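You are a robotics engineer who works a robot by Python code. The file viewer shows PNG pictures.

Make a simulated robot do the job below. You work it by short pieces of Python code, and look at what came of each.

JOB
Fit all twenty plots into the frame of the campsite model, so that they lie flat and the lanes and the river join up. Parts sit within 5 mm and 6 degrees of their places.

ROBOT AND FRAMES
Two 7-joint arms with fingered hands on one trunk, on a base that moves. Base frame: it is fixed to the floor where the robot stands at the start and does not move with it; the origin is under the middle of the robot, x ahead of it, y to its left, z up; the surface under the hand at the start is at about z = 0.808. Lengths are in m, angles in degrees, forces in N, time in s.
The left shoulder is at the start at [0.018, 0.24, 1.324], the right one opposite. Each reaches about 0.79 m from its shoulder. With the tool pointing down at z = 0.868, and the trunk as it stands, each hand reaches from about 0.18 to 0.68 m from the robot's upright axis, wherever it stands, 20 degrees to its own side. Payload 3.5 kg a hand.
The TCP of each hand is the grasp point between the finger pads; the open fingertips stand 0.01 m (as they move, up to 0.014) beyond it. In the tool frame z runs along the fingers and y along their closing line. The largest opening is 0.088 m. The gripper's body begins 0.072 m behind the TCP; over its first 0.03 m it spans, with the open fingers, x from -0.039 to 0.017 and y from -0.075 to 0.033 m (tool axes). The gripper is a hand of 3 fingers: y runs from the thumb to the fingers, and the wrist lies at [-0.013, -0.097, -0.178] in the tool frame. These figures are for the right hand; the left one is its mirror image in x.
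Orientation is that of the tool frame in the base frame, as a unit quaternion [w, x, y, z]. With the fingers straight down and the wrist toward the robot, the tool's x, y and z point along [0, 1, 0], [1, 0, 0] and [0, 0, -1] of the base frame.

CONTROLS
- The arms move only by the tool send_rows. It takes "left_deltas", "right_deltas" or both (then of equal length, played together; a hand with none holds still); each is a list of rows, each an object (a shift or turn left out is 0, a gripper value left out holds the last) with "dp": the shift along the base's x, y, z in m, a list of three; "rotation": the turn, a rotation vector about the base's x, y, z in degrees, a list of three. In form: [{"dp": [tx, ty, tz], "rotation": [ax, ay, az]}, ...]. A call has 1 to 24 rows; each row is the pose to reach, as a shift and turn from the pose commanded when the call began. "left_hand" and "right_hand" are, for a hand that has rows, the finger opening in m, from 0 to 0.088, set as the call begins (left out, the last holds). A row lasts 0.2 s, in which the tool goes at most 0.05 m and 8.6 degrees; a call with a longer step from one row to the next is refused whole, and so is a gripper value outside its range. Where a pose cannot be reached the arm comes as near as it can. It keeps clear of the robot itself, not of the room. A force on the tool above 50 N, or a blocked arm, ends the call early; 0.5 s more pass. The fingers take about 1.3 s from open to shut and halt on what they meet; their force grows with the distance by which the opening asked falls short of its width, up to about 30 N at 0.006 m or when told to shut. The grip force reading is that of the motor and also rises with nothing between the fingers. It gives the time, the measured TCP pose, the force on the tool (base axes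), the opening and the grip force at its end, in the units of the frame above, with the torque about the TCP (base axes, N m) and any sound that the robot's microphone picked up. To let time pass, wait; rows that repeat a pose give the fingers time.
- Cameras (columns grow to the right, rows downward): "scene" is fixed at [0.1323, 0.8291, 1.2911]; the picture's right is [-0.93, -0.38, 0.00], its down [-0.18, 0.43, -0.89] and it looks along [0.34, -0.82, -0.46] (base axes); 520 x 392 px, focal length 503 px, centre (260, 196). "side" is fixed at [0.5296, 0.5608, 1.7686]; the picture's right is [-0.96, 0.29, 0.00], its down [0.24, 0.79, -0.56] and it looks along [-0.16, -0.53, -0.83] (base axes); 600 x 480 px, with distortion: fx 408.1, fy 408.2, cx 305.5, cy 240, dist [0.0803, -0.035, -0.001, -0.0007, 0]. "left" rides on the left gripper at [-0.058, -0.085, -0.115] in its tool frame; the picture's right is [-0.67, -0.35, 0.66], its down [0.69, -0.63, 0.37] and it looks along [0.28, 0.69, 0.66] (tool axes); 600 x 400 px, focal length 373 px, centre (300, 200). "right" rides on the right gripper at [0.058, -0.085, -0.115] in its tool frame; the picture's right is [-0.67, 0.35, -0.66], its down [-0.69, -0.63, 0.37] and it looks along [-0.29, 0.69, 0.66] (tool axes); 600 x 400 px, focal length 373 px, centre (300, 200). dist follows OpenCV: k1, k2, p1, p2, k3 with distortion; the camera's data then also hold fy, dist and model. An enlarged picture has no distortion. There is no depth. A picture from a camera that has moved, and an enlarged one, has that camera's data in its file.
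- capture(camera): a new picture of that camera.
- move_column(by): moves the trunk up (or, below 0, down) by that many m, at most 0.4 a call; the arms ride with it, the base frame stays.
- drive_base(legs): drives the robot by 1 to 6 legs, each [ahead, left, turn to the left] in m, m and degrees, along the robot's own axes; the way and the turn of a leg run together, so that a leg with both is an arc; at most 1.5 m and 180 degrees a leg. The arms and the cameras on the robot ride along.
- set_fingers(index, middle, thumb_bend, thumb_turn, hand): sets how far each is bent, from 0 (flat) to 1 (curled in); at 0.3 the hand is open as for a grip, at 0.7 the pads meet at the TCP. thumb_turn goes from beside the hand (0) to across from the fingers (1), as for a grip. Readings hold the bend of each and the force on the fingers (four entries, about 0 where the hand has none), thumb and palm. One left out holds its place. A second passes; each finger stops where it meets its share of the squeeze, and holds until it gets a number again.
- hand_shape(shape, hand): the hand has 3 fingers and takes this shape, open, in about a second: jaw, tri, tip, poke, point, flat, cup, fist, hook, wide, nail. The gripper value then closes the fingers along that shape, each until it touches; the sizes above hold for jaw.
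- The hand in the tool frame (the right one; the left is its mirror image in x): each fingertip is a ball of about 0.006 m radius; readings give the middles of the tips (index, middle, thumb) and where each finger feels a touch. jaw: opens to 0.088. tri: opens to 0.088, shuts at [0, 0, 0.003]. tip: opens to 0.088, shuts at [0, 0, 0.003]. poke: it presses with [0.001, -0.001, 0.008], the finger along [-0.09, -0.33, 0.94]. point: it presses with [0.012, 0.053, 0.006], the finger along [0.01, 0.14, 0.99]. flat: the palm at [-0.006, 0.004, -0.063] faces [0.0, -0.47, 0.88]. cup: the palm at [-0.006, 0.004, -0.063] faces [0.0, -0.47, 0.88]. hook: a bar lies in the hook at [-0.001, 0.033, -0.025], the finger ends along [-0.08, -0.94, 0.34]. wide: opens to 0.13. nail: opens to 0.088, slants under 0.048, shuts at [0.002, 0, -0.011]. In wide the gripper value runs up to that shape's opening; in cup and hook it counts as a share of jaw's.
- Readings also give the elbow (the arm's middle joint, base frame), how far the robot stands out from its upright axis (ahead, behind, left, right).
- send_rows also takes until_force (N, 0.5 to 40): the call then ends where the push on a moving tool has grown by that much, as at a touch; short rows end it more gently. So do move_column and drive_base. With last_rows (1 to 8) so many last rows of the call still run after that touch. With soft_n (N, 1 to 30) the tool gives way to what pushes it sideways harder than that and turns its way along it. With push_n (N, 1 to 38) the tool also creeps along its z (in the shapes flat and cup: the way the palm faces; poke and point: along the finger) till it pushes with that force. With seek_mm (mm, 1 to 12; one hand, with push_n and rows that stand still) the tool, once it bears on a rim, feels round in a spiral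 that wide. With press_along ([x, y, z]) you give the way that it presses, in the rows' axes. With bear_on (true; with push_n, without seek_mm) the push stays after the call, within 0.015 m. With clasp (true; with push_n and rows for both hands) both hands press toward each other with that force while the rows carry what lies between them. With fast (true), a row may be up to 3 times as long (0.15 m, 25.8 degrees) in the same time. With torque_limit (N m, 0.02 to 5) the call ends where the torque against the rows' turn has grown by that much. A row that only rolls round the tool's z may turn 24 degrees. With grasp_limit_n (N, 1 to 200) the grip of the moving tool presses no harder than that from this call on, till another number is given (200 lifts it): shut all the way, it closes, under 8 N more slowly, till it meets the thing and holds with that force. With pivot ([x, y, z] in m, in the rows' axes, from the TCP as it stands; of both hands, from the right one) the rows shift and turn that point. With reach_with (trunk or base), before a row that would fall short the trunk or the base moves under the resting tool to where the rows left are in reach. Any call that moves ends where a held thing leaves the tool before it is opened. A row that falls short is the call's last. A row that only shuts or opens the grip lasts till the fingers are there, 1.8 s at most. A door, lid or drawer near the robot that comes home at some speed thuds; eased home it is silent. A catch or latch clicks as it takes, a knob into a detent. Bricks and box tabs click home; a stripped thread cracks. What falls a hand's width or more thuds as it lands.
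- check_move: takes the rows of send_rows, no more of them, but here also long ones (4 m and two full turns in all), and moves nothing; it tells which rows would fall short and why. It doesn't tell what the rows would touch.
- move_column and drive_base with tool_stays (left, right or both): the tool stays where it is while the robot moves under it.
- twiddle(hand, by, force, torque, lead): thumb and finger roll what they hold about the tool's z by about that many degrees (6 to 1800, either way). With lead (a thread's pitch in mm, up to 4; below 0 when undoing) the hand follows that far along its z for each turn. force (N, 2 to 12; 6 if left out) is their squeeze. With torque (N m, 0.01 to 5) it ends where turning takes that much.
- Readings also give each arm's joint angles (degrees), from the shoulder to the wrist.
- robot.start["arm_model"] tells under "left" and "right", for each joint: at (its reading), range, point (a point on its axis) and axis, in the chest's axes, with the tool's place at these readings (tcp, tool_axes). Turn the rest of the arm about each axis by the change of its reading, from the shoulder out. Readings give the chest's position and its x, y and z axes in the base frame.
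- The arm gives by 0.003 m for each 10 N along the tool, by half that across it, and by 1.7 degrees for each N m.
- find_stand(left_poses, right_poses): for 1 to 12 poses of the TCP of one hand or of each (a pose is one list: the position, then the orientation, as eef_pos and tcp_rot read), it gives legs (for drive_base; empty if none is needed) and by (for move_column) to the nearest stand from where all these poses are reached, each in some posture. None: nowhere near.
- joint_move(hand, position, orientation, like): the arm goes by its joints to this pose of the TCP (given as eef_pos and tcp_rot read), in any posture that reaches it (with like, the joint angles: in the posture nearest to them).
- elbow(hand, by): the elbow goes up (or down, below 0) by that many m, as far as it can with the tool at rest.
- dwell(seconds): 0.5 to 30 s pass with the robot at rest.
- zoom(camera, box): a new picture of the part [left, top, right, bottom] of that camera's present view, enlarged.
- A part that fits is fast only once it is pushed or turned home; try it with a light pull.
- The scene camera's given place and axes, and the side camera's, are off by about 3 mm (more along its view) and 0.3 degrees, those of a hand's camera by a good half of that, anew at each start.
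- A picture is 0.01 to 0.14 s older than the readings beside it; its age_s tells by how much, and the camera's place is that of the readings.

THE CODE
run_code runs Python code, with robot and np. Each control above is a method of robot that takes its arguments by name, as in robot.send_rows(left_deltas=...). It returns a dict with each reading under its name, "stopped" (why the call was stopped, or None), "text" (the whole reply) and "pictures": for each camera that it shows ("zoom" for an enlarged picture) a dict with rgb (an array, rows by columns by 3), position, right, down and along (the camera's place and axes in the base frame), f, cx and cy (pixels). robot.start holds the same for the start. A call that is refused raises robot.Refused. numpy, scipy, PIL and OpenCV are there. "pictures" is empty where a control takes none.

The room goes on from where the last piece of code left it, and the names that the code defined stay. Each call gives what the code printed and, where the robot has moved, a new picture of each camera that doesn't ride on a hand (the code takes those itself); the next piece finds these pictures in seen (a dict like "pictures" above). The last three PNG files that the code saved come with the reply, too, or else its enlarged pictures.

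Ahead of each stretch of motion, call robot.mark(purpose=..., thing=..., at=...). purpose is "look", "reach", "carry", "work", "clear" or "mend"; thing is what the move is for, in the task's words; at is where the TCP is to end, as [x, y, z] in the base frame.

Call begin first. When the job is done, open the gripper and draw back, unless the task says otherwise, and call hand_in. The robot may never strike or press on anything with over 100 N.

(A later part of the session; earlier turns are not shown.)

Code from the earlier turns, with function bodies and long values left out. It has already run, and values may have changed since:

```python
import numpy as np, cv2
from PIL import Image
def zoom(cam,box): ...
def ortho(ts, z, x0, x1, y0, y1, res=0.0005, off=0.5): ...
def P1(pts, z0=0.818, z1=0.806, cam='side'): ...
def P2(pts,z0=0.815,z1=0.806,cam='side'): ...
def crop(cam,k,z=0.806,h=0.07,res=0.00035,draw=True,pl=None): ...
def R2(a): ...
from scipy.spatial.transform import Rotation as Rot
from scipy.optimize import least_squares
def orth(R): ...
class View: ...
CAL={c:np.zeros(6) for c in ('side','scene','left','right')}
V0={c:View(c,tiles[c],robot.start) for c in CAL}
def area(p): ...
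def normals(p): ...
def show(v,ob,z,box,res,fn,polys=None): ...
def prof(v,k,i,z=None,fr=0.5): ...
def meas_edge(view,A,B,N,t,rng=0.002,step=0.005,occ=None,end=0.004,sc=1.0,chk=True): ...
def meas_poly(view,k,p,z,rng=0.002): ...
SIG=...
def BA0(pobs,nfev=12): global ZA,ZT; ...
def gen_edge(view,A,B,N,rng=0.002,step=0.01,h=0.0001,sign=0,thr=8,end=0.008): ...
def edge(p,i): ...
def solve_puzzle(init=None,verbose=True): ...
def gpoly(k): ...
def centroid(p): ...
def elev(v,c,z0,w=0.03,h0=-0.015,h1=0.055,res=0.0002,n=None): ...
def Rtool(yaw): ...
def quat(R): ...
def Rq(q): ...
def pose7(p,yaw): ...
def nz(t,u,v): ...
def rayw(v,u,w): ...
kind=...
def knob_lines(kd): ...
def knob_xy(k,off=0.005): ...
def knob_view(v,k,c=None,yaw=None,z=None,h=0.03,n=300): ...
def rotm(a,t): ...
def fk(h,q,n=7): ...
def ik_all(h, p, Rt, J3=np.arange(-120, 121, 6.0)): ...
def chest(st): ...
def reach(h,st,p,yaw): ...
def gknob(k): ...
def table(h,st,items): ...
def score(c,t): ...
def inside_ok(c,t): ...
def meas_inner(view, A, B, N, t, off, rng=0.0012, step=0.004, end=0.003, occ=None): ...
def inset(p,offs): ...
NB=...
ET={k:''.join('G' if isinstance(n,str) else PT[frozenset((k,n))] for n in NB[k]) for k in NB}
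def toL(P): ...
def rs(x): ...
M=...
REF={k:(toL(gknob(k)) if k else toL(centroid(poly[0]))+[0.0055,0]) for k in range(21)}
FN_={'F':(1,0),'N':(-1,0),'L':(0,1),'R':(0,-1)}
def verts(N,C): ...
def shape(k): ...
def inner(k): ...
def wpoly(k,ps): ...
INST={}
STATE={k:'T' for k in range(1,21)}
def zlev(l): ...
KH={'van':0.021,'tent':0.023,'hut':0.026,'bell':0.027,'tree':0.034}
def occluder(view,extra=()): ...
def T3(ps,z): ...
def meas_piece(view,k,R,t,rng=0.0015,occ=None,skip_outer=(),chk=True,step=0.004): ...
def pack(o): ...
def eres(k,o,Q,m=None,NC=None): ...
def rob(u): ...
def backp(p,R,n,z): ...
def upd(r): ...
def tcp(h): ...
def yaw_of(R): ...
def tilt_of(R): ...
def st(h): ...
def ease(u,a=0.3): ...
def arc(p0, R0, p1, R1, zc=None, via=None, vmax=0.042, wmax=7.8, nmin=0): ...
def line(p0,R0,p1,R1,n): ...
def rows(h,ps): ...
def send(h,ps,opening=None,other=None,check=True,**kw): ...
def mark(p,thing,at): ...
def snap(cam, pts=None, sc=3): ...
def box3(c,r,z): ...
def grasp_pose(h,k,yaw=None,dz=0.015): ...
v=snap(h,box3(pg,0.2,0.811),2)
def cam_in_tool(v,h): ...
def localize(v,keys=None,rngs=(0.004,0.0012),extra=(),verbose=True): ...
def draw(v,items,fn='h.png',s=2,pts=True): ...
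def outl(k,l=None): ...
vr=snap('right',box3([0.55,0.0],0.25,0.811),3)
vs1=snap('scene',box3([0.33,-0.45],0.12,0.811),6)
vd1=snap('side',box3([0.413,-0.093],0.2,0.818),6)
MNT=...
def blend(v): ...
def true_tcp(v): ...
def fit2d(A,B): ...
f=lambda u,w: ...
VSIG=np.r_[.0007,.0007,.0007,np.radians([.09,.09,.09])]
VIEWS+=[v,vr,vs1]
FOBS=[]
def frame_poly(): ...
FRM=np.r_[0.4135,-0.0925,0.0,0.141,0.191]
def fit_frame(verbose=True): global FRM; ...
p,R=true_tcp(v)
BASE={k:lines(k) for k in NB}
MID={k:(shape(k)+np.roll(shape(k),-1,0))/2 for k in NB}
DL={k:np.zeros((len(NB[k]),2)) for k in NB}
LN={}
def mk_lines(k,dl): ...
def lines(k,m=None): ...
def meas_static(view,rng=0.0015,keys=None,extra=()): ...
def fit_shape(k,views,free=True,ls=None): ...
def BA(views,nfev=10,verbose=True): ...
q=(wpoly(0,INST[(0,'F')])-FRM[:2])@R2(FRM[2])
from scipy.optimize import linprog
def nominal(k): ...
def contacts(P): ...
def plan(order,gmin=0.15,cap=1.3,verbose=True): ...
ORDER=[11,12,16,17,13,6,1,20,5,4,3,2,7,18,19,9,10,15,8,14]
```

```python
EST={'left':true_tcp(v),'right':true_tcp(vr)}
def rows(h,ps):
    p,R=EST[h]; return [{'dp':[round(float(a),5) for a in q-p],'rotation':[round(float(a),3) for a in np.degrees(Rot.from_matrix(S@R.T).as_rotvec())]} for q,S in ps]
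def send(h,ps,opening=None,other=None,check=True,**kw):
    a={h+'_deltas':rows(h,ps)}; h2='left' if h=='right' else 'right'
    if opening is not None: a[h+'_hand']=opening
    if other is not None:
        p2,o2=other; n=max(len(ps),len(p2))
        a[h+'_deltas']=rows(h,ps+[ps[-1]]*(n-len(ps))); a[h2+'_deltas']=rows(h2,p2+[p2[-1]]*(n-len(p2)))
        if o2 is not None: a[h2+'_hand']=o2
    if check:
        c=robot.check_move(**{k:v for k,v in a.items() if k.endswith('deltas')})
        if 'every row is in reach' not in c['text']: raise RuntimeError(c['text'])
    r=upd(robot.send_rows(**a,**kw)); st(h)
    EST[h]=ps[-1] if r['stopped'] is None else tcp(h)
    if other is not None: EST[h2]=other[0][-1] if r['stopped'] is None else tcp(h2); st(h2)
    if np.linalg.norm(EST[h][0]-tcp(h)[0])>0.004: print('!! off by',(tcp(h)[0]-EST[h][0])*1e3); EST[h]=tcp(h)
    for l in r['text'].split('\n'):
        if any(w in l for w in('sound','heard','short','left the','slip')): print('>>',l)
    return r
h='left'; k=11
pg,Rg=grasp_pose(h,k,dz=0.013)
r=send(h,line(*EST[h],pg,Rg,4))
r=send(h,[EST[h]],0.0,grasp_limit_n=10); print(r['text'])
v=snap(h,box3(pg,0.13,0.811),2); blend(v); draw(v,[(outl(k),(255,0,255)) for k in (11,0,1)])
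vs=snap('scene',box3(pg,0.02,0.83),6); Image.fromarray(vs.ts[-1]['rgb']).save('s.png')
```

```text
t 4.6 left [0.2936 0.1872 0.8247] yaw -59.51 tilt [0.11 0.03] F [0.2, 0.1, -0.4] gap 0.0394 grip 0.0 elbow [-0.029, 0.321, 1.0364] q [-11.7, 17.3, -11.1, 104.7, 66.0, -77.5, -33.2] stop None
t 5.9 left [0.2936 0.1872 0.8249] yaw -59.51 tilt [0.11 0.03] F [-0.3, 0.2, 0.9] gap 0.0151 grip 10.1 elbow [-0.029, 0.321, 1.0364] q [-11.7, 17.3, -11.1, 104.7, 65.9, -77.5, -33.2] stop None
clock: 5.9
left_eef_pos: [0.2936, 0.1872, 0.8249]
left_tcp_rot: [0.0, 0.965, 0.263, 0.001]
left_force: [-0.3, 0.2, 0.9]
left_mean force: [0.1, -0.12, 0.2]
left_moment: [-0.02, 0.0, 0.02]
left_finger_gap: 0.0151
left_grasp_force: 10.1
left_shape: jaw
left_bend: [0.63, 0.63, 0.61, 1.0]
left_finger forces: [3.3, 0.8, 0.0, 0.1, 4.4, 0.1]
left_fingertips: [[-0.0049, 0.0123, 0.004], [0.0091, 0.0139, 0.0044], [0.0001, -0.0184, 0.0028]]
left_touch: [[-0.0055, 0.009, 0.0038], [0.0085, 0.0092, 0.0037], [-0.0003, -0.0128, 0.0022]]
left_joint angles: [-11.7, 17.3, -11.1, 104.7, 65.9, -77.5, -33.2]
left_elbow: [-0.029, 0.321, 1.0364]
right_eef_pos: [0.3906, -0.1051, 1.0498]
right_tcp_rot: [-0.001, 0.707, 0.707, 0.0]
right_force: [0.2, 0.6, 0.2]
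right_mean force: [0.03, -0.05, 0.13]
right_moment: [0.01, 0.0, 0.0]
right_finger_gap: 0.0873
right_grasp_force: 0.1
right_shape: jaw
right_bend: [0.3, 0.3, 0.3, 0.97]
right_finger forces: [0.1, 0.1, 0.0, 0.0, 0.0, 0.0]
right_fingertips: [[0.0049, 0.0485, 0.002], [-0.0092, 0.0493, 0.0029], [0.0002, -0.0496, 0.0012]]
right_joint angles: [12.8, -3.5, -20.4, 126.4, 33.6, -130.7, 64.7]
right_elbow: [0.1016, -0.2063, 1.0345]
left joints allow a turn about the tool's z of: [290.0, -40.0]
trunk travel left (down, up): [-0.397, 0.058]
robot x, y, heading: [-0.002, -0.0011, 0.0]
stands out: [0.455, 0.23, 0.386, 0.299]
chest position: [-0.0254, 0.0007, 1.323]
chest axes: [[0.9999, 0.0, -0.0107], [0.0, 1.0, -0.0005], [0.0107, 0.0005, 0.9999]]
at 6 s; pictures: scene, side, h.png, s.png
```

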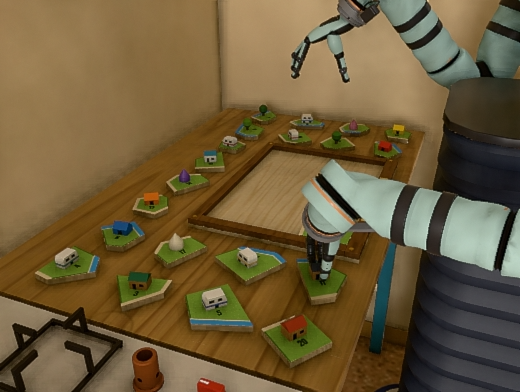

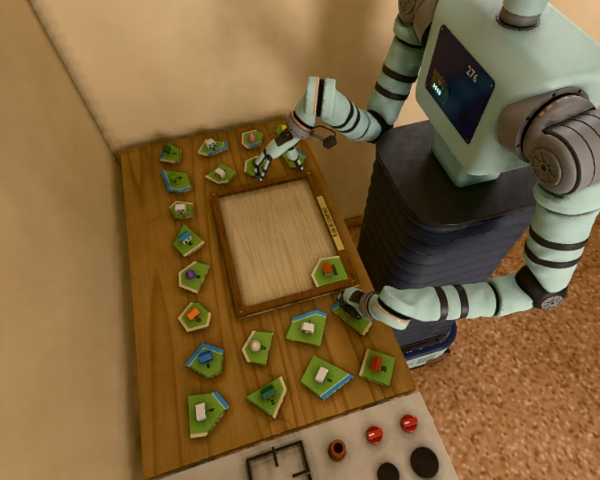

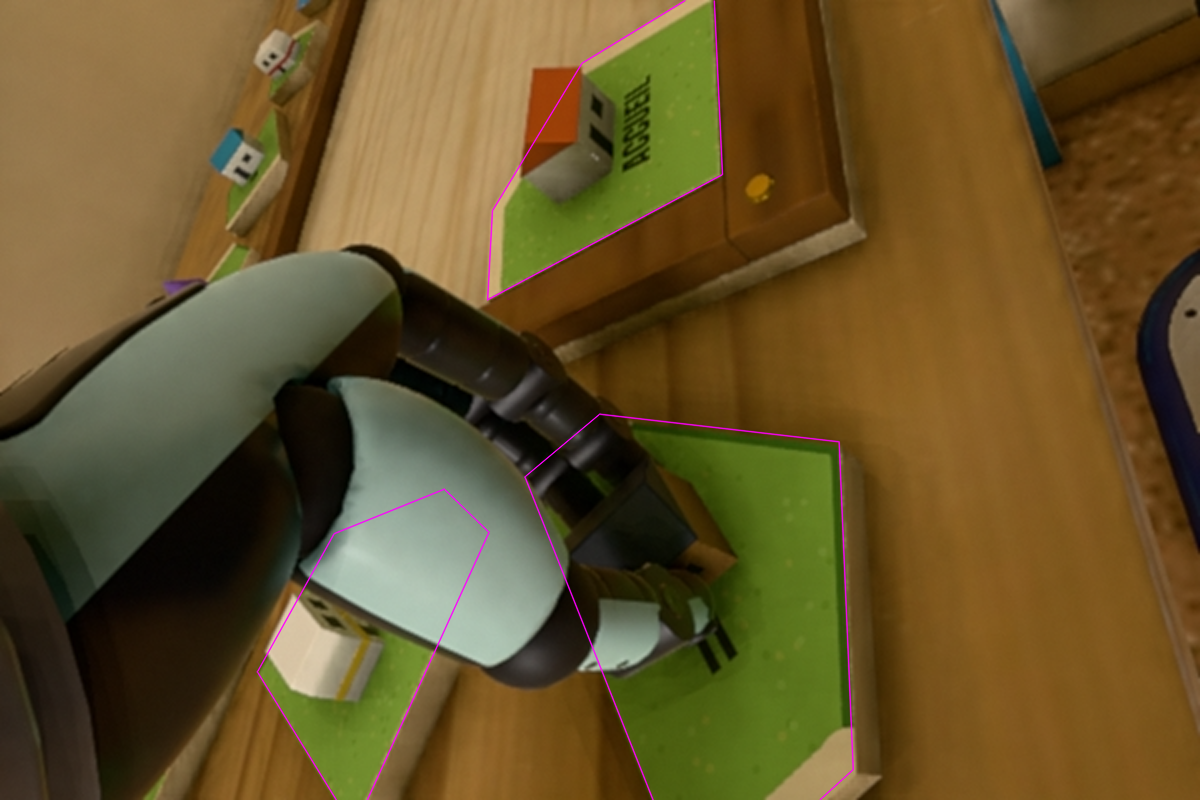

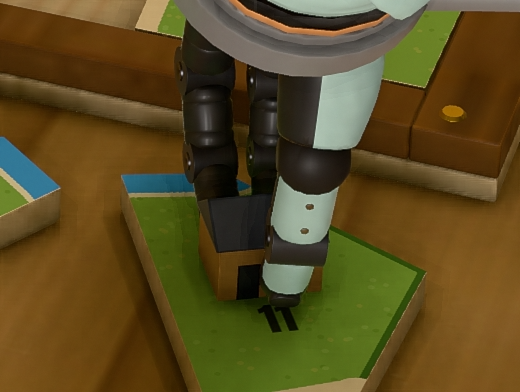

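```python
TH=0.012
def meas_held(k,views,R,t,rngs=(0.003,0.001),prior=(0.003,2.0),verbose=True):
    R0,t0=R.copy(),t.copy(); x=np.zeros(6); ps=np.r_[[prior[0]]*3,np.radians([prior[1]]*2),np.radians(4)]
    def un(x): return Rot.from_rotvec(x[3:]*ps[3:]).as_matrix()@R0,t0+x[:3]*ps[:3]
    for rng in rngs:
        R,t=un(x); D=[]
        for w in views:
            oc=occluder(w,[(t[0],t[1],t[2],KH[kind[k]],0.0135 if kind[k] in('bell','tree') else 0.018)])
            o=meas_piece(w,k,R,t,rng,oc,step=0.003); w.extra=[]
            if len(o)>2: o=pack(o); w.extra=[o]; p,Rc=w.pose(); D.append((w,o,p,o['n']@Rc[:,:2].T+Rc[:,2]))
        if not D: print('plot not seen'); return None
        def parts(x):
            R,t=un(x); out=[]
            for w,o,p,r in D:
                pl=R.T@(p-t); rl=r@R; out.append(eres(k,o,(pl-(pl[2]/rl[:,2])[:,None]*rl)[:,:2]))
            return out
        sgs=np.concatenate([o['sg']*np.where(o['inn']|(np.array(list(ET[k]))[o['i']]=='G'),1,1.6) for w,o,p,r in D])
        x=least_squares(lambda x:np.r_[np.concatenate(parts(x))/sgs*0.3,x],x,loss='soft_l1').x
        s=least_squares(lambda x:np.r_[rob(np.concatenate(parts(x))/sgs),x],x); x=s.x
    R,t=un(x); sd=np.sqrt(np.diag(np.linalg.inv(s.jac.T@s.jac)))*ps*[1e3,1e3,1e3,57.3,57.3,57.3]
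    if verbose: print('held',k,(t*1e3).round(2),'yaw %.2f'%pyaw(R),'tilt',np.degrees(R[:2,2]).round(2),'moved',((t-t0)*1e3).round(2),'sd',sd.round(2),[(w.cam,len(d),sorted(set(map(int,o['i']))),round(float(np.median(np.abs(d))*1e3),2)) for (w,o,p,r),d in zip(D,parts(x))])
    return R,t
def pyaw(R): return np.degrees(np.arctan2(R[1,0],R[0,0]))
GRIP={}
def set_grip(h,R,t): p,Rt=EST[h]; GRIP[h]=(Rt.T@R,Rt.T@(t-p))
def held_pose(h): p,Rt=EST[h]; return Rt@GRIP[h][0],p+Rt@GRIP[h][1]
def tcp_for(h,ps,z):
    R,t=T3(ps,z); Rt=R@GRIP[h][0].T; return t-Rt@GRIP[h][1],Rt
def held_outl(k,R,t): q=shape(k); return np.c_[q,np.zeros(len(q))]@R.T+t
def plan(order,gmin=0.15,cap=2.0,verbose=True,ent=1.2):
    rest=[k for k in order if STATE[k]!='F']; P={k:(INST[(k,'F')] if STATE[k]=='F' else nominal(k)) for k in NB}; n=len(rest); ix={k:i for i,k in enumerate(rest)}
    nv=14*n+1; A=[]; B=[]
    def co(k,E,nn): r=(E-P[k][:2])*1e3; return np.array([nn[0],nn[1],np.radians(r[0]*nn[1]-r[1]*nn[0])])
    for a,b,E,nn,g in contacts(P):
        if a not in ix and b not in ix: continue
        later=a if ix.get(a,-1)>ix.get(b,-1) else b
        for entry in(0,1):
            row=np.zeros(nv)
            for k,s in((a,1),(b,-1)):
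                if k in ix: o=3*ix[k]+(3*n if entry and k==later else 0); row[o:o+3]+=s*co(k,E,nn)
            if entry: row[6*n+ix[later]]=1
            else: row[13*n+1+ix[later]]=-1
            A.append(row); B.append(g*1e3-(0 if entry else gmin))
    for i in range(n):
        row=np.zeros(nv); row[7*n]=1; row[6*n+i]=-1; A.append(row); B.append(0)
    for j in range(3*n):
        for s in(1,-1):
            row=np.zeros(nv); row[j]=s; row[7*n+1+j]=-1; A.append(row); B.append(0)
            row=np.zeros(nv); row[3*n+j]=s; row[j]=-s; row[10*n+1+j]=-1; A.append(row); B.append(0)
    c=np.r_[np.zeros(6*n),-np.ones(n),-10,np.tile([0.01,0.01,1.5],n),np.tile([0.03,0.03,1.5],n),np.full(n,200)]
    bd=[(-3,3),(-3,3),(-1,1)]*n+[(-6,6),(-6,6),(-1.5,1.5)]*n+[(None,cap)]*(n+1)+[(0,None)]*(7*n)
    x=linprog(c,np.array(A),np.array(B),bounds=bd,method='highs').x; out={}
    for k,i in ix.items():
        tg=P[k]+x[3*i:3*i+3]*[1e-3,1e-3,1]; en=P[k]+x[3*n+3*i:][:3]*[1e-3,1e-3,1]; rm=x[6*n+i]
        if rm>ent: en=tg+(en-tg)*(ent-gmin)/(rm-gmin)
        out[k]=(tg,en,rm)
        if verbose==2 or (verbose and i==0): print(k,'target',x[3*i:3*i+3].round(2),'entry',((en-tg)*[1e3,1e3,1]).round(2),'room %.2f'%rm)
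    if verbose: print('room',{k:round(float(out[k][2]),2) for k in rest})
    return out
pl=plan(ORDER,verbose=2)
localize(v,keys=[0,1,15,17,18]); p,R=true_tcp(v); print('est-true',(EST[h][0]-p)*1e3); EST[h]=(p,R)
STATE[k]='H'; R,t=meas_held(k,[v,vs],*T3(INST[(k,'T')],M['ZT'])); set_grip(h,R,t); print(GRIP[h][1])
HOV=0.016
p1,R1=tcp_for(h,pl[k][1],M['ZA']+HOV); ps=arc(*EST[h],p1,R1,zc=p1[2]+0.035); print(len(ps),np.array([np.r_[q,yaw_of(S)] for q,S in ps]))
```

```text
11 target [ 0.33  0.74 -0.01] entry [ 1.16 -1.05  0.  ] room 2.00
12 target [-0.07 -0.71 -0.  ] entry [ 1.04 -0.41  0.  ] room 2.00
16 target [-0.2   0.65 -0.  ] entry [ 1.05 -3.84  0.  ] room 1.97
17 target [-0.21 -0.   -0.  ] entry [ 1.05 -0.21  0.  ] room 2.00
13 target [-1.25  0.27 -0.  ] entry [ 2.48 -1.45  0.  ] room 2.00
6 target [-1.06  0.55 -0.  ] entry [ 1.1  -0.47  0.  ] room 2.00
1 target [-0.22  0.74  0.05] entry [ 0.   -1.73  0.  ] room 0.68
20 target [ 0.84 -0.75 -0.  ] entry [0.43 1.05 0.  ] room 2.00
5 target [ 0.22 -0.76 -0.  ] entry [-1.05  1.05  0.  ] room 2.00
4 target [ 0.32 -0.79 -0.  ] entry [-1.05  0.72  0.  ] room 2.00
3 target [ 0.19 -0.   -0.  ] entry [-1.05  0.25  0.  ] room 2.00
2 target [ 0.13  1.64 -0.  ] entry [-1.05 -1.68  0.  ] room 1.33
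7 target [ 0.2   0.76 -0.  ] entry [ 0.   -1.59  0.  ] room 1.84
18 target [-0.77  1.05 -0.  ] entry [ 0.78 -1.06  0.  ] room 2.00
19 target [-0.19  0.75 -0.  ] entry [ 0.9  -1.33  0.  ] room 1.05
9 target [ 0.9   0.06 -0.  ] entry [-2.99 -2.07  0.  ] room 2.00
10 target [ 1.04 -0.74 -0.  ] entry [-3.99  1.05  0.  ] room 2.00
15 target [ 0.76 -0.21 -0.  ] entry [0.   0.12 0.  ] room 0.77
8 target [ 1.65  1.29 -0.  ] entry [-0.97 -0.9   0.  ] room 1.75
14 target [ 0.8   0.72 -0.  ] entry [0. 0. 0.] room 1.83
room {11: 2.0, 12: 2.0, 16: 1.97, 17: 2.0, 13: 2.0, 6: 2.0, 1: 0.68, 20: 2.0, 5: 2.0, 4: 2.0, 3: 2.0, 2: 1.33, 7: 1.84, 18: 2.0, 19: 1.05, 9: 2.0, 10: 2.0, 15: 0.77, 8: 1.75, 14: 1.83}
loc left [ 0.62  0.06 -0.34] [ 0.016 -0.035 -0.064] {1: (20, 0.04), 15: (24, 0.11), 18: (15, 0.35), 0: (46, 0.07)}
est-true [ 0.267  -0.3573 -0.6675]
held 11 [294.91 188.34 811.45] yaw -59.26 tilt [-0.06 -0.14] moved [-0.86  1.23  0.2 ] sd [0.05 0.07 0.08 0.11 0.12 0.11] [('left', 74, [0, 2, 3, 4], 0.07), ('scene', 87, [0, 1, 2, 3, 4], 0.09)]
[ 0.0019 -0.0011  0.0135]
15 [[  0.2938   0.1864   0.8344 -59.4677]
 [  0.2939   0.1864   0.8598 -59.4209]
 [  0.2973   0.1832   0.8802 -57.8248]
 [  0.3055   0.1755   0.8836 -53.9577]
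 [  0.3186   0.1633   0.8836 -47.8198]
 [  0.3348   0.1483   0.8836 -40.2471]
 [  0.351    0.1333   0.8836 -32.6516]
 [  0.3672   0.1182   0.8836 -25.0561]
 [  0.3834   0.1031   0.8836 -17.4606]
 [  0.3993   0.0884   0.8836 -10.0454]
 [  0.4111   0.0774   0.8835  -4.4904]
 [  0.4181   0.0709   0.8783  -1.2064]
 [  0.4203   0.0689   0.8653  -0.1899]
 [  0.4203   0.0689   0.8529  -0.1899]
 [  0.4203   0.0689   0.8486  -0.1899]]
at 6 s; pictures: none, as the robot has not moved
```

```python
mark('carry','plot 11',tcp_for(h,pl[k][0],M['ZA'])[0])
r=send(h,ps)
def survey(h,k,fixed=('side','scene'),verbose=True):
    R,t=held_pose(h); pts=box3(t,0.065,t[2])
    v=blend(snap(h,box3(t,0.2,0.815)+[[t[0]+0.3,t[1],0.815]],2)); vs=[snap(c,pts,6) for c in fixed]
    localize(v,extra=[(t[0],t[1],t[2]-0.013,0.013,0.06)],verbose=verbose); p,Rt=true_tcp(v)
    if verbose: print('true-est',((p-EST[h][0])*1e3).round(2),np.degrees(Rot.from_matrix(Rt@EST[h][1].T).as_rotvec()).round(2))
    EST[h]=(p,Rt); R,t=held_pose(h); o=meas_held(k,[v]+vs,R,t,verbose=verbose)
    if o: set_grip(h,*o)
    return v,vs
v,vs=survey(h,k)
R,t=held_pose(h); print('to entry',(pl[k][1][:2]-t[:2])*1e3,pl[k][1][2]-pyaw(R),'height',(t[2]-M['ZA'])*1e3)
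def pics(v,vs,k,h,fn='h.png'):
    R,t=held_pose(h); it=[(outl(j),(255,0,255)) for j in STATE if STATE[j]=='F']+[(held_outl(k,R,t),(0,255,255)),(np.c_[frame_poly(),np.full(4,M['ZA'])],(255,255,0))]
    a=draw(v,it[:-1],None); b=[]
    for w in vs:
        im=w.ortho(t[2],t[0]-0.07,t[0]+0.07,t[1]-0.07,t[1]+0.07,0.00035).copy(); q=held_outl(k,R,t)
        cv2.polylines(im,[np.int32(np.c_[t[1]+0.07-q[:,1],t[0]+0.07-q[:,0]]/0.00035*16)],True,(0,255,255),1,cv2.LINE_AA,4); b.append(im)
    Image.fromarray(np.hstack([a,np.vstack(b+[np.zeros((400,400,3),np.uint8)]*(2-len(b)))])).save(fn)
pics(v,vs,k,h)
```

```text
t 9.4 left [0.4211 0.0676 0.8491] yaw -0.32 tilt [0.08 0.24] F [0.0, 0.1, -0.1] gap 0.015 grip 9.9 elbow [0.087, 0.2441, 1.0308] q [9.7, 4.0, -32.4, 90.3, 7.7, -77.3, 60.6] stop None
loc left [ 1.03  0.63 -0.66] [-0.018  0.018  0.009] {1: (35, 0.1), 3: (29, 0.17), 13: (66, 0.07), 16: (31, 0.12), 17: (19, 0.15)}
true-est [ 0.2  -1.42 -0.19] [ 0.18  0.24 -0.2 ]
held 11 [420.07  69.82 834.9 ] yaw -1.45 tilt [ 0.12 -0.72] moved [ 0.65  0.44 -0.02] sd [0.04 0.04 0.05 0.08 0.08 0.1 ] [('left', 74, [0, 2, 3, 4], 0.05), ('side', 71, [0, 1, 3, 4], 0.07), ('scene', 94, [0, 1, 3, 4], 0.06)]
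to entry [-0.8027  0.9411] 1.4614758869937943 height 15.798606039738594
at 9 s; pictures: scene, side, h.png
```

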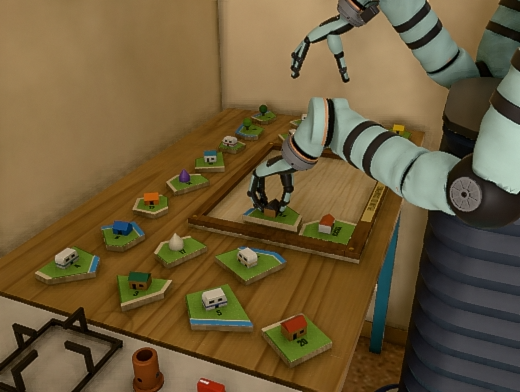

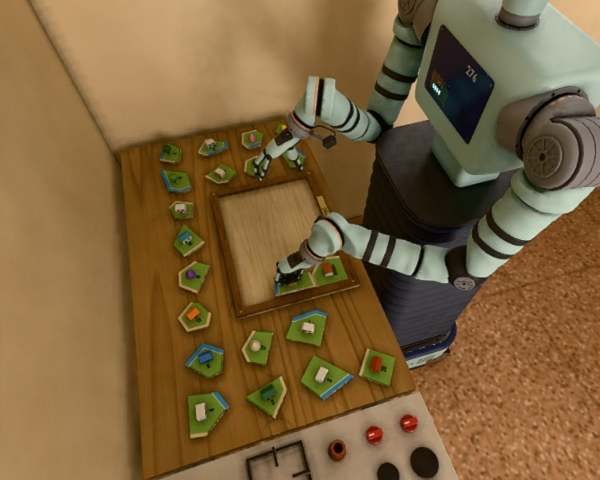

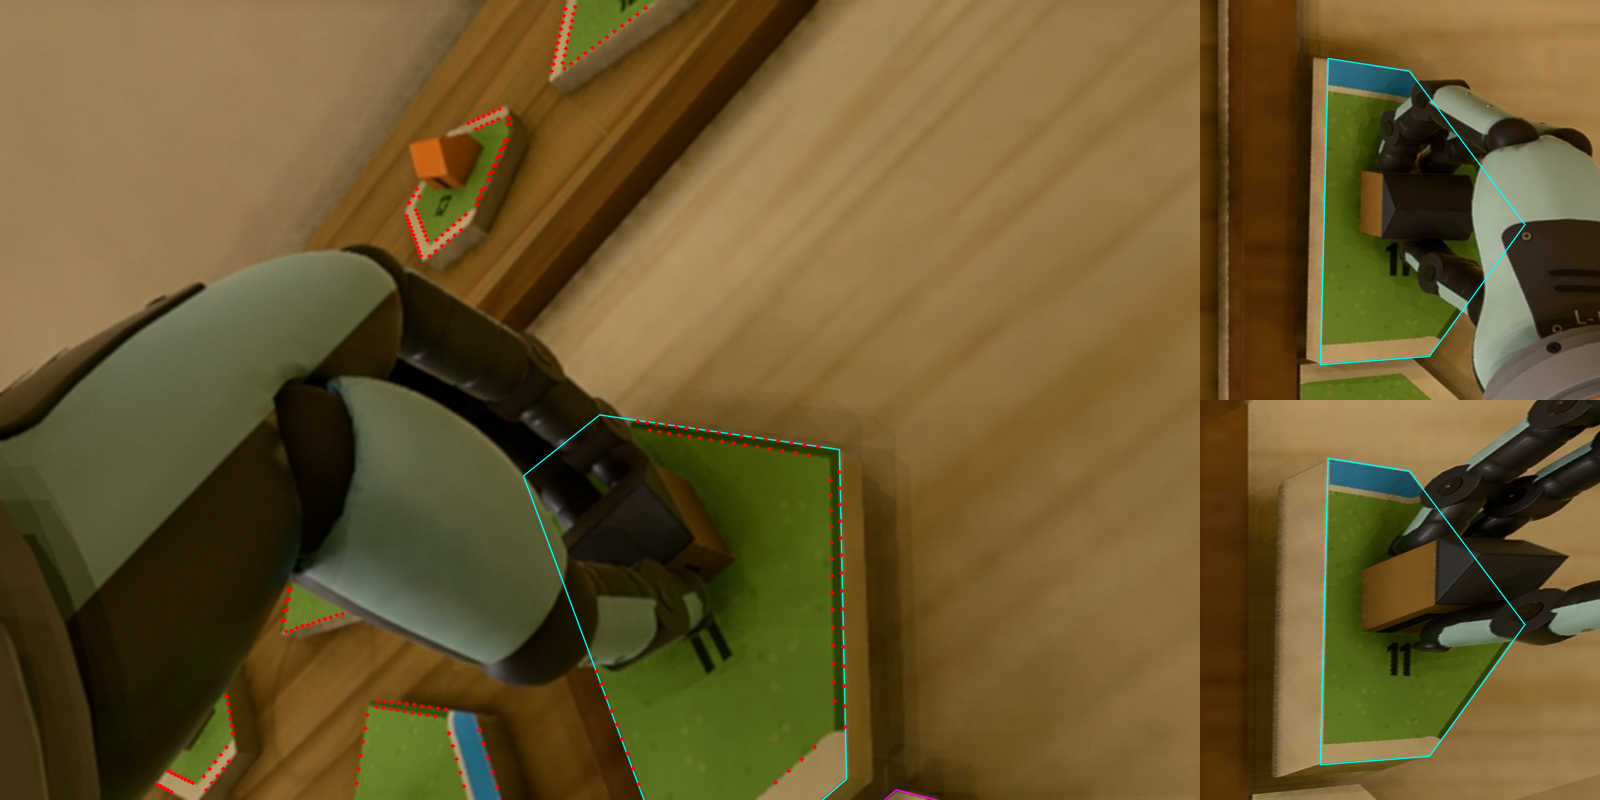

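```python
def gaps(k,ps):
    P={j:INST[(j,'F')] for j in STATE if STATE[j]=='F'}; P[k]=ps; o={}
    for a,b,E,n,g in contacts(P):
        if k in(a,b): o.setdefault(('fr%d%d'%tuple(np.round(n)) if b is None else a+b-k),[]).append(round(float(g*1e3),2))
    return o
def lower_path(h,k,tg,en,zend=-0.0001):
    R,t=held_pose(h); z0=t[2]-M['ZA']; a=tcp_for(h,en,M['ZA']+0.0138); ps=[]
    if z0>0.0135: ps+=line(*EST[h],*a,2 if np.linalg.norm(a[0]-EST[h][0])<0.008 else 3)
    for z in(0.0105,0.006,0.0022):
        if z<z0-0.001: ps.append(tcp_for(h,en,M['ZA']+z))
    ps+=[tcp_for(h,en+(tg-en)*u,M['ZA']+z) for u,z in((0.3,0.0007),(0.8,0.0003),(1,zend))]
    return ps
def lower(h,k,**kw):
    tg,en,rm=pl[k]; r=send(h,lower_path(h,k,tg,en,**kw),until_force=5)
    v,vs=survey(h,k); R,t=held_pose(h); ps=np.r_[t[:2],pyaw(R)]
    print('to target',((tg-ps)*[1e3,1e3,1]).round(2),'height %.2f'%((t[2]-M['ZA'])*1e3),'gaps',gaps(k,ps)); return v,vs
v,vs=lower(h,k); pics(v,vs,k,h)
```

```text
t 11.2 left [0.4189 0.07   0.8337] yaw 1.14 tilt [ 0.33 -0.65] F [-0.1, -0.5, 0.2] gap 0.015 grip 10.1 elbow [0.1195, 0.2811, 1.0407] q [15.6, 12.8, -43.7, 88.2, 12.0, -76.8, 75.9] stop None
loc left [ 0.88  0.61 -0.77] [0.028 0.006 0.022] {1: (38, 0.09), 13: (59, 0.11), 16: (12, 0.14), 17: (3, 0.22)}
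true-est [0.01 0.03 0.36] [-0.13 -0.11 -0.  ]
held 11 [417.96  71.56 819.57] yaw -0.15 tilt [0.08 0.46] moved [-0.19 -0.25  0.22] sd [0.04 0.05 0.05 0.09 0.09 0.11] [('left', 74, [0, 2, 3, 4], 0.13), ('side', 70, [0, 1, 3, 4], 0.46), ('scene', 91, [0, 1, 3, 4], 0.06)]
to target [0.15 0.25 0.17] height 0.47 gaps {0: [0.07, 0.09], 'fr01': [0.23, 0.54]}
at 11 s; pictures: scene, side, h.png
```

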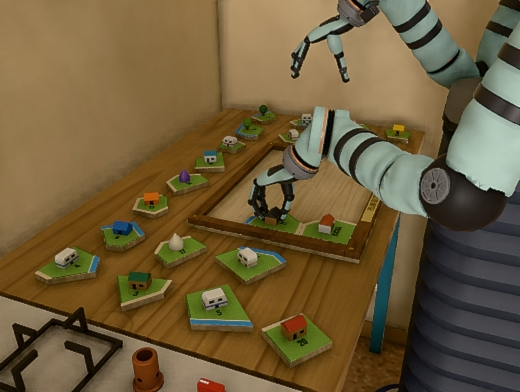

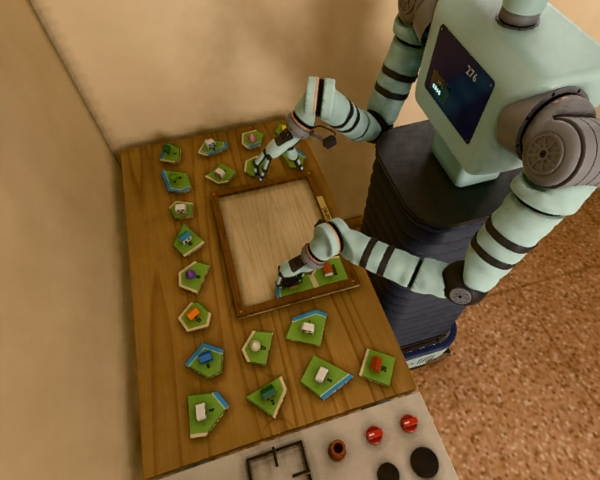

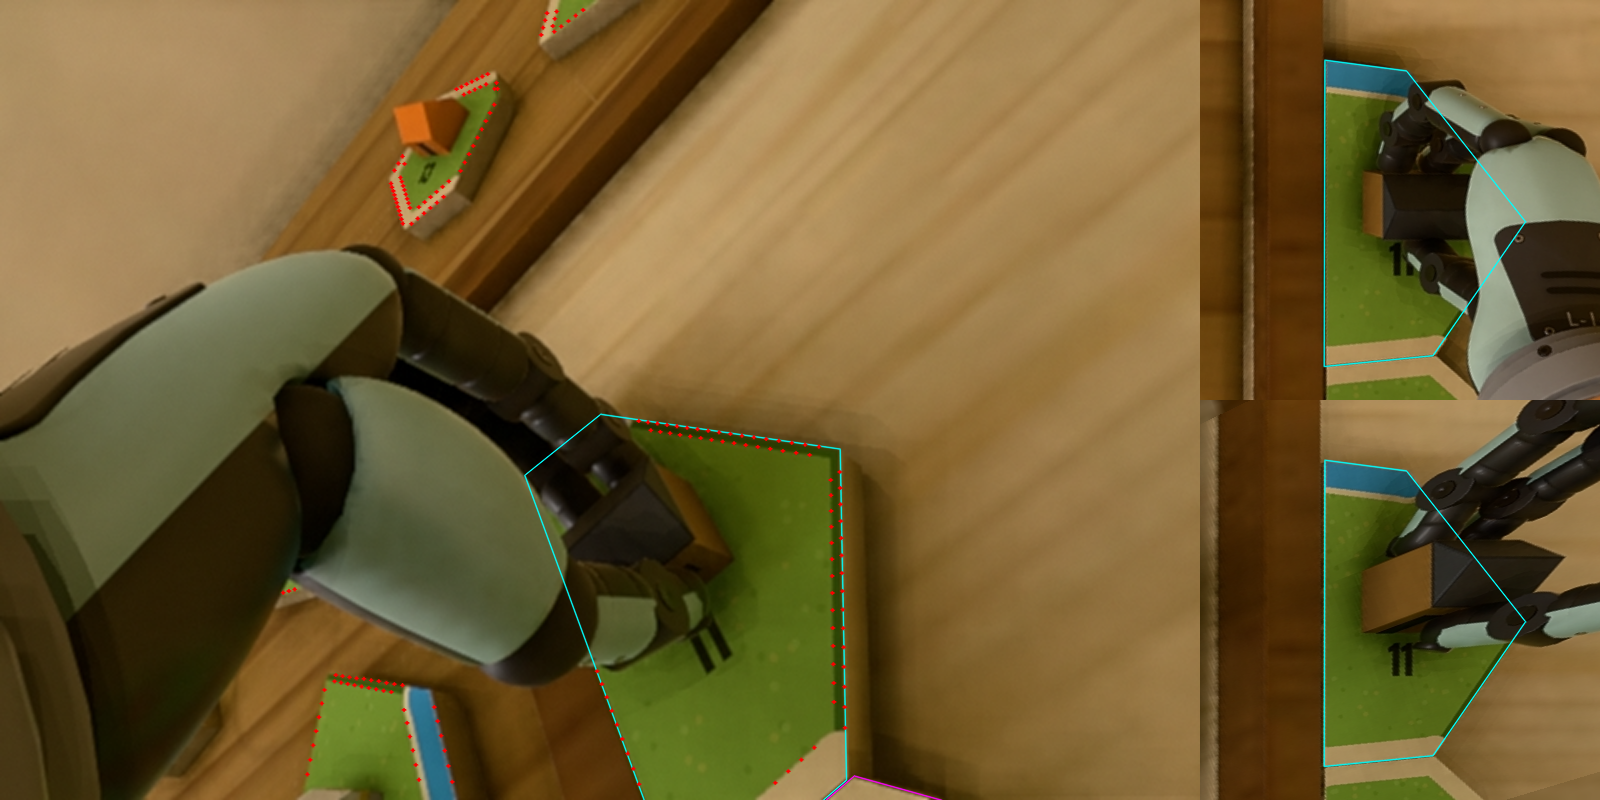

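```python
R,t=held_pose(h)
for w in [v]+vs:
    o=w.extra[0]; p,Rc=w.pose(); r=o['n']@Rc[:,:2].T+Rc[:,2]; pl_=R.T@(p-t); rl=r@R; d=eres(k,o,(pl_-(pl_[2]/rl[:,2])[:,None]*rl)[:,:2])*1e3
    print(w.cam,w.p0,[(int(e),int(i),int(((o['i']==e)&(o['inn']==i)).sum()),round(float(np.median(d[(o['i']==e)&(o['inn']==i)])),2)) for e,i in sorted(set(zip(o['i'],o['inn'])))])
for w in vs:
    w.obs={}; meas_static(w,0.0015)
    for i,o in w.obs.items():
        d=eres(i[0],o,(backp(*w.pose(),o['n'],zlev(i[1]))-INST[i][:2])@R2(INST[i][2])); print(w.cam,i,len(d),np.median(np.abs(d))*1e3)
    print([(q['f'],q['cx'],q['cy'],q['rgb'].shape) for q in w.ts])
ims=[w.ortho(M['ZA'],0.33,0.49,0.02,0.12,0.00016) for w in vs]; Image.fromarray(np.hstack(ims)).save('s.png')
```

```text
left [0.3354 0.0118 0.9485] [(0, 0, 9, -0.11), (2, 0, 17, -0.19), (2, 1, 15, -0.16), (3, 0, 15, -0.1), (3, 1, 14, -0.02), (4, 1, 4, -0.06)]
side [0.5296 0.5608 1.7686] [(0, 0, 28, -0.53), (1, 0, 7, 0.03), (1, 1, 8, 0.07), (3, 0, 3, 0.37), (3, 1, 3, 0.43), (4, 0, 10, -0.52), (4, 1, 11, -0.05)]
scene [0.1323 0.8291 1.2911] [(0, 0, 28, 0.05), (1, 0, 7, -0.08), (1, 1, 10, 0.04), (3, 0, 13, -0.07), (3, 1, 12, 0.03), (4, 0, 10, -0.19), (4, 1, 11, 0.08)]
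side (1, 'T') 43 0.03365584429460011
side (0, 'F') 52 0.10320701353371382
[(2449.7, 375.9, -29.5, (479, 600, 3))]
scene (1, 'T') 17 0.05096216856470548
scene (3, 'T') 26 0.24001753970277057
scene (4, 'T') 6 0.43451482625888804
scene (5, 'T') 9 0.2735379165139106
scene (9, 'T') 6 0.6227075341943035
scene (13, 'T') 26 0.44748910776192313
scene (15, 'T') 6 0.7700020437628636
scene (16, 'T') 21 0.34311474462438835
scene (17, 'T') 10 0.09900352763769424
scene (18, 'T') 4 0.35855505725918
scene (19, 'T') 12 0.5267682186461919
scene (20, 'T') 8 0.08881166580964282
scene (0, 'F') 33 0.11921515753451992
[(502.8, 260.0, 196.0, (392, 520, 3)), (3018.4, 206.6, 43.2, (392, 520, 3)), (3015.7, 184.1, 43.4, (392, 520, 3))]
at 11 s; pictures: s.png
```

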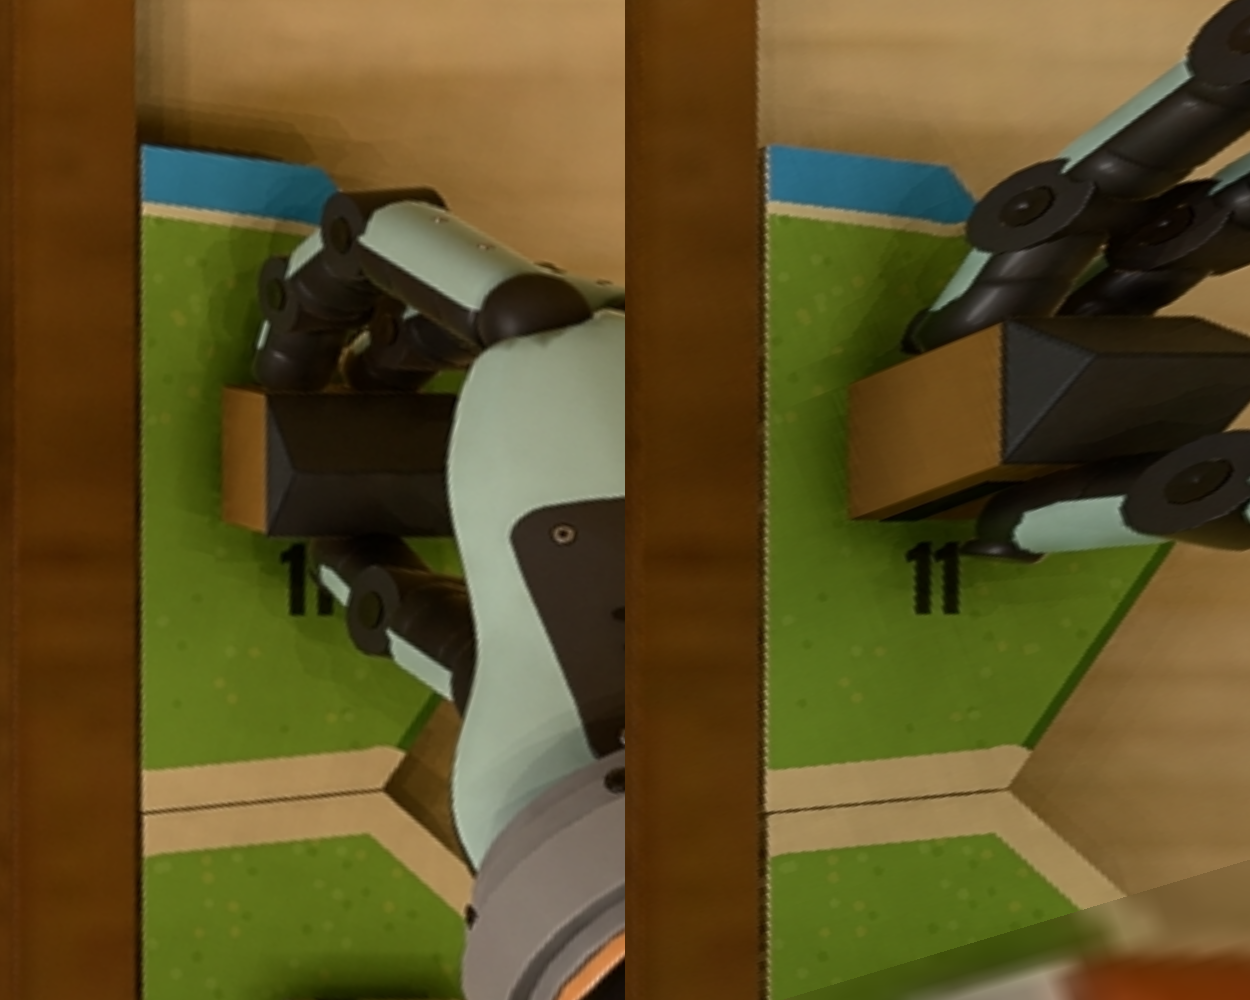

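```python
def fat(view,P):
    n=view.norm(P); best=0
    for t in view.ts:
        u=n[0]*t['f']+t['cx']; w=n[1]*t['f']+t['cy']; H,W=t['rgb'].shape[:2]
        if 0<u<W and 0<w<H: best=max(best,t['f'])
    return best or min(t['f'] for t in view.ts)
import inspect
_me,_mi=meas_edge,meas_inner
def _fix(f):
    def g(view,A,B,*a,**kw):
        o=f(view,A,B,*a,**kw); s=fat(view,(A+B)/2)/max(t['f'] for t in view.ts)
        return [(n,d,pp*s) for n,d,pp in o] if s>0.3 else []
    return g
meas_edge=_fix(_me); meas_inner=_fix(_mi)
def osg(k,o): return o['sg']*np.where(o['inn']|(np.array(list(ET[k]))[o['i']]=='G'),1,1.6)
def meas_held(k,views,R,t,rngs=(0.003,0.001),prior=(0.003,2.0),verbose=True,seated=False):
    R0,t0=R.copy(),t.copy(); ps=np.r_[[prior[0]]*3,np.radians([prior[1]]*2),np.radians(4)]; hv=[w for w in views if w.cam in MNT]; hv=hv[0] if hv else None
    x=np.r_[np.zeros(6),hv.d/VSIG if hv else np.zeros(6)]; so=getattr(hv,'obs',{}) if hv else {}
    def un(x): return Rot.from_rotvec(x[3:6]*ps[3:]).as_matrix()@R0,t0+x[:3]*ps[:3]
    sk=[i for i,o in enumerate(NB[k]) if seated and not isinstance(o,str) and STATE[o]=='F']
    for rng in rngs:
        R,t=un(x); D=[]
        for w in views:
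            oc=occluder(w,[(t[0],t[1],t[2],KH[kind[k]],0.0135 if kind[k] in('bell','tree') else 0.018)])
            o=meas_piece(w,k,R,t,rng,oc,sk,step=0.003); w.extra=[]
            if len(o)>2: o=pack(o); w.extra=[o]; D.append((w,o))
        if not D: print('plot not seen'); return None
        def parts(x):
            R,t=un(x); out=[]
            for w,o in D:
                p,Rc=w.pose(d=x[6:]*VSIG) if w is hv else w.pose(); pl=R.T@(p-t); rl=(o['n']@Rc[:,:2].T+Rc[:,2])@R; out.append(eres(k,o,(pl-(pl[2]/rl[:,2])[:,None]*rl)[:,:2]))
            if so:
                p,Rc=hv.pose(d=x[6:]*VSIG); out.append(np.concatenate([eres(i[0],o,(backp(p,Rc,o['n'],zlev(i[1]))-INST[i][:2])@R2(INST[i][2])) for i,o in so.items()]))
            return out
        sgs=np.concatenate([osg(k,o) for w,o in D]+[np.hypot(osg(i[0],o),0.0012*np.linalg.norm(INST[i][:2]-t0[:2])) for i,o in so.items()])
        x=least_squares(lambda x:np.r_[np.concatenate(parts(x))/sgs*0.3,x],x,loss='soft_l1').x
        s=least_squares(lambda x:np.r_[rob(np.concatenate(parts(x))/sgs),x],x); x=s.x
        if hv: hv.d=x[6:]*VSIG
    R,t=un(x); sd=np.sqrt(np.diag(np.linalg.inv(s.jac.T@s.jac)))[:6]*ps*[1e3,1e3,1e3,57.3,57.3,57.3]; pr=parts(x); global LASTSD; LASTSD=sd
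    if verbose: print('held',k,(t*1e3).round(2),'yaw %.2f'%pyaw(R),'tilt',np.degrees(R[:2,2]).round(2),'moved',((t-t0)*1e3).round(2),'sd',sd.round(2),[(w.cam,len(d),''.join(map(str,sorted(set(map(int,o['i']))))),round(float(np.median(np.abs(d))*1e3),2)) for (w,o),d in zip(D,pr)],'static %d %.2f'%(len(pr[-1]),np.median(np.abs(pr[-1]))*1e3) if so else '')
    return R,t
def survey(h,k,fixed=('side','scene'),verbose=True,seated=False):
    R,t=held_pose(h); pts=box3(t,0.065,t[2])
    v=blend(snap(h,box3(t,0.2,0.815)+[[t[0]+0.3,t[1],0.815]],2)); vs=[snap(c,pts,6) for c in fixed]
    localize(v,extra=[(t[0],t[1],t[2]-0.013,0.013,0.05)] if not seated else [(t[0],t[1],t[2],0.03,0.02)],verbose=False); e0=EST[h]; EST[h]=true_tcp(v)
    o=meas_held(k,[v]+vs,*held_pose(h),verbose=verbose,seated=seated); EST[h]=true_tcp(v)
    if verbose: print('   true-est',((EST[h][0]-e0[0])*1e3).round(2),np.degrees(Rot.from_matrix(EST[h][1]@e0[1].T).as_rotvec()).round(2),'d',(v.d[:3]*1e3).round(2),'seen',[i[0] for i in v.obs])
    if o: set_grip(h,*o)
    return v,vs
v,vs=survey(h,k,seated=True); R,t=held_pose(h); ps=np.r_[t[:2],pyaw(R)]; print(gaps(k,ps))
INST[(k,'F')]=ps; STATE[k]='F'
for o in ([11,1,12,16,17,13,6,20,5,4,3,2,7,18,19,15,10,9,8,14],[11,1,12,16,17,13,6,20,5,4,3,19,18,7,2,15,10,9,8,14],[11,1,12,16,17,13,6,20,5,4,3,19,15,18,7,2,9,10,14,8],[11,1,12,16,17,13,6,20,5,4,3,2,7,19,18,15,10,9,14,8]): plan(o)
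```

```text
held 11 [418.04  71.09 819.35] yaw -0.02 tilt [-0.03  0.48] moved [ 0.09 -0.47 -0.3 ] sd [0.05 0.09 0.07 0.1  0.09 0.1 ] [('left', 74, '0234', 0.03), ('side', 59, '0134', 0.13), ('scene', 81, '0134', 0.07)] static 112 0.11
   true-est [-0.13 -0.69  0.31] [0.05 0.05 0.13] d [ 1.29 -0.24 -1.21] seen [1, 13, 16, 17]
{0: [0.03, 0.14], 'fr01': [0.83, 0.9]}
1 target [0.29 0.71 0.01] entry [-0.83 -6.71  0.  ] room 0.98
room {1: 0.98, 12: 2.0, 16: 2.0, 17: 2.0, 13: 2.0, 6: 2.0, 20: 2.0, 5: 2.0, 4: 2.0, 3: 2.0, 2: 0.98, 7: 1.84, 18: 2.0, 19: 1.1, 15: 2.0, 10: 1.69, 9: 1.13, 8: 1.81, 14: 1.87}
1 target [ 0.28 -0.   -0.  ] entry [-0.82 -6.    0.01] room 0.98
room {1: 0.98, 12: 2.0, 16: 2.0, 17: 2.0, 13: 2.0, 6: 2.0, 20: 2.0, 5: 2.0, 4: 2.0, 3: 2.0, 19: 2.0, 18: 2.0, 7: 2.0, 2: 0.98, 15: 2.0, 10: 1.58, 9: 1.01, 8: 1.36, 14: 1.63}
1 target [ 0.28 -0.   -0.  ] entry [-0.82 -6.    0.01] room 0.98
room {1: 0.98, 12: 2.0, 16: 2.0, 17: 2.0, 13: 2.0, 6: 2.0, 20: 2.0, 5: 2.0, 4: 2.0, 3: 2.0, 19: 2.0, 15: 2.0, 18: 2.0, 7: 2.0, 2: 0.98, 9: 2.0, 10: 1.37, 14: 2.0, 8: 1.31}
1 target [0.29 0.71 0.01] entry [-0.83 -6.71  0.  ] room 0.98
room {1: 0.98, 12: 2.0, 16: 2.0, 17: 2.0, 13: 2.0, 6: 2.0, 20: 2.0, 5: 2.0, 4: 2.0, 3: 2.0, 2: 0.98, 7: 1.58, 19: 2.0, 18: 2.0, 15: 2.0, 10: 1.67, 9: 1.13, 14: 1.85, 8: 2.0}
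at 11 s; pictures: 189_zoom.png, 191_zoom.png, 192_zoom.png
```

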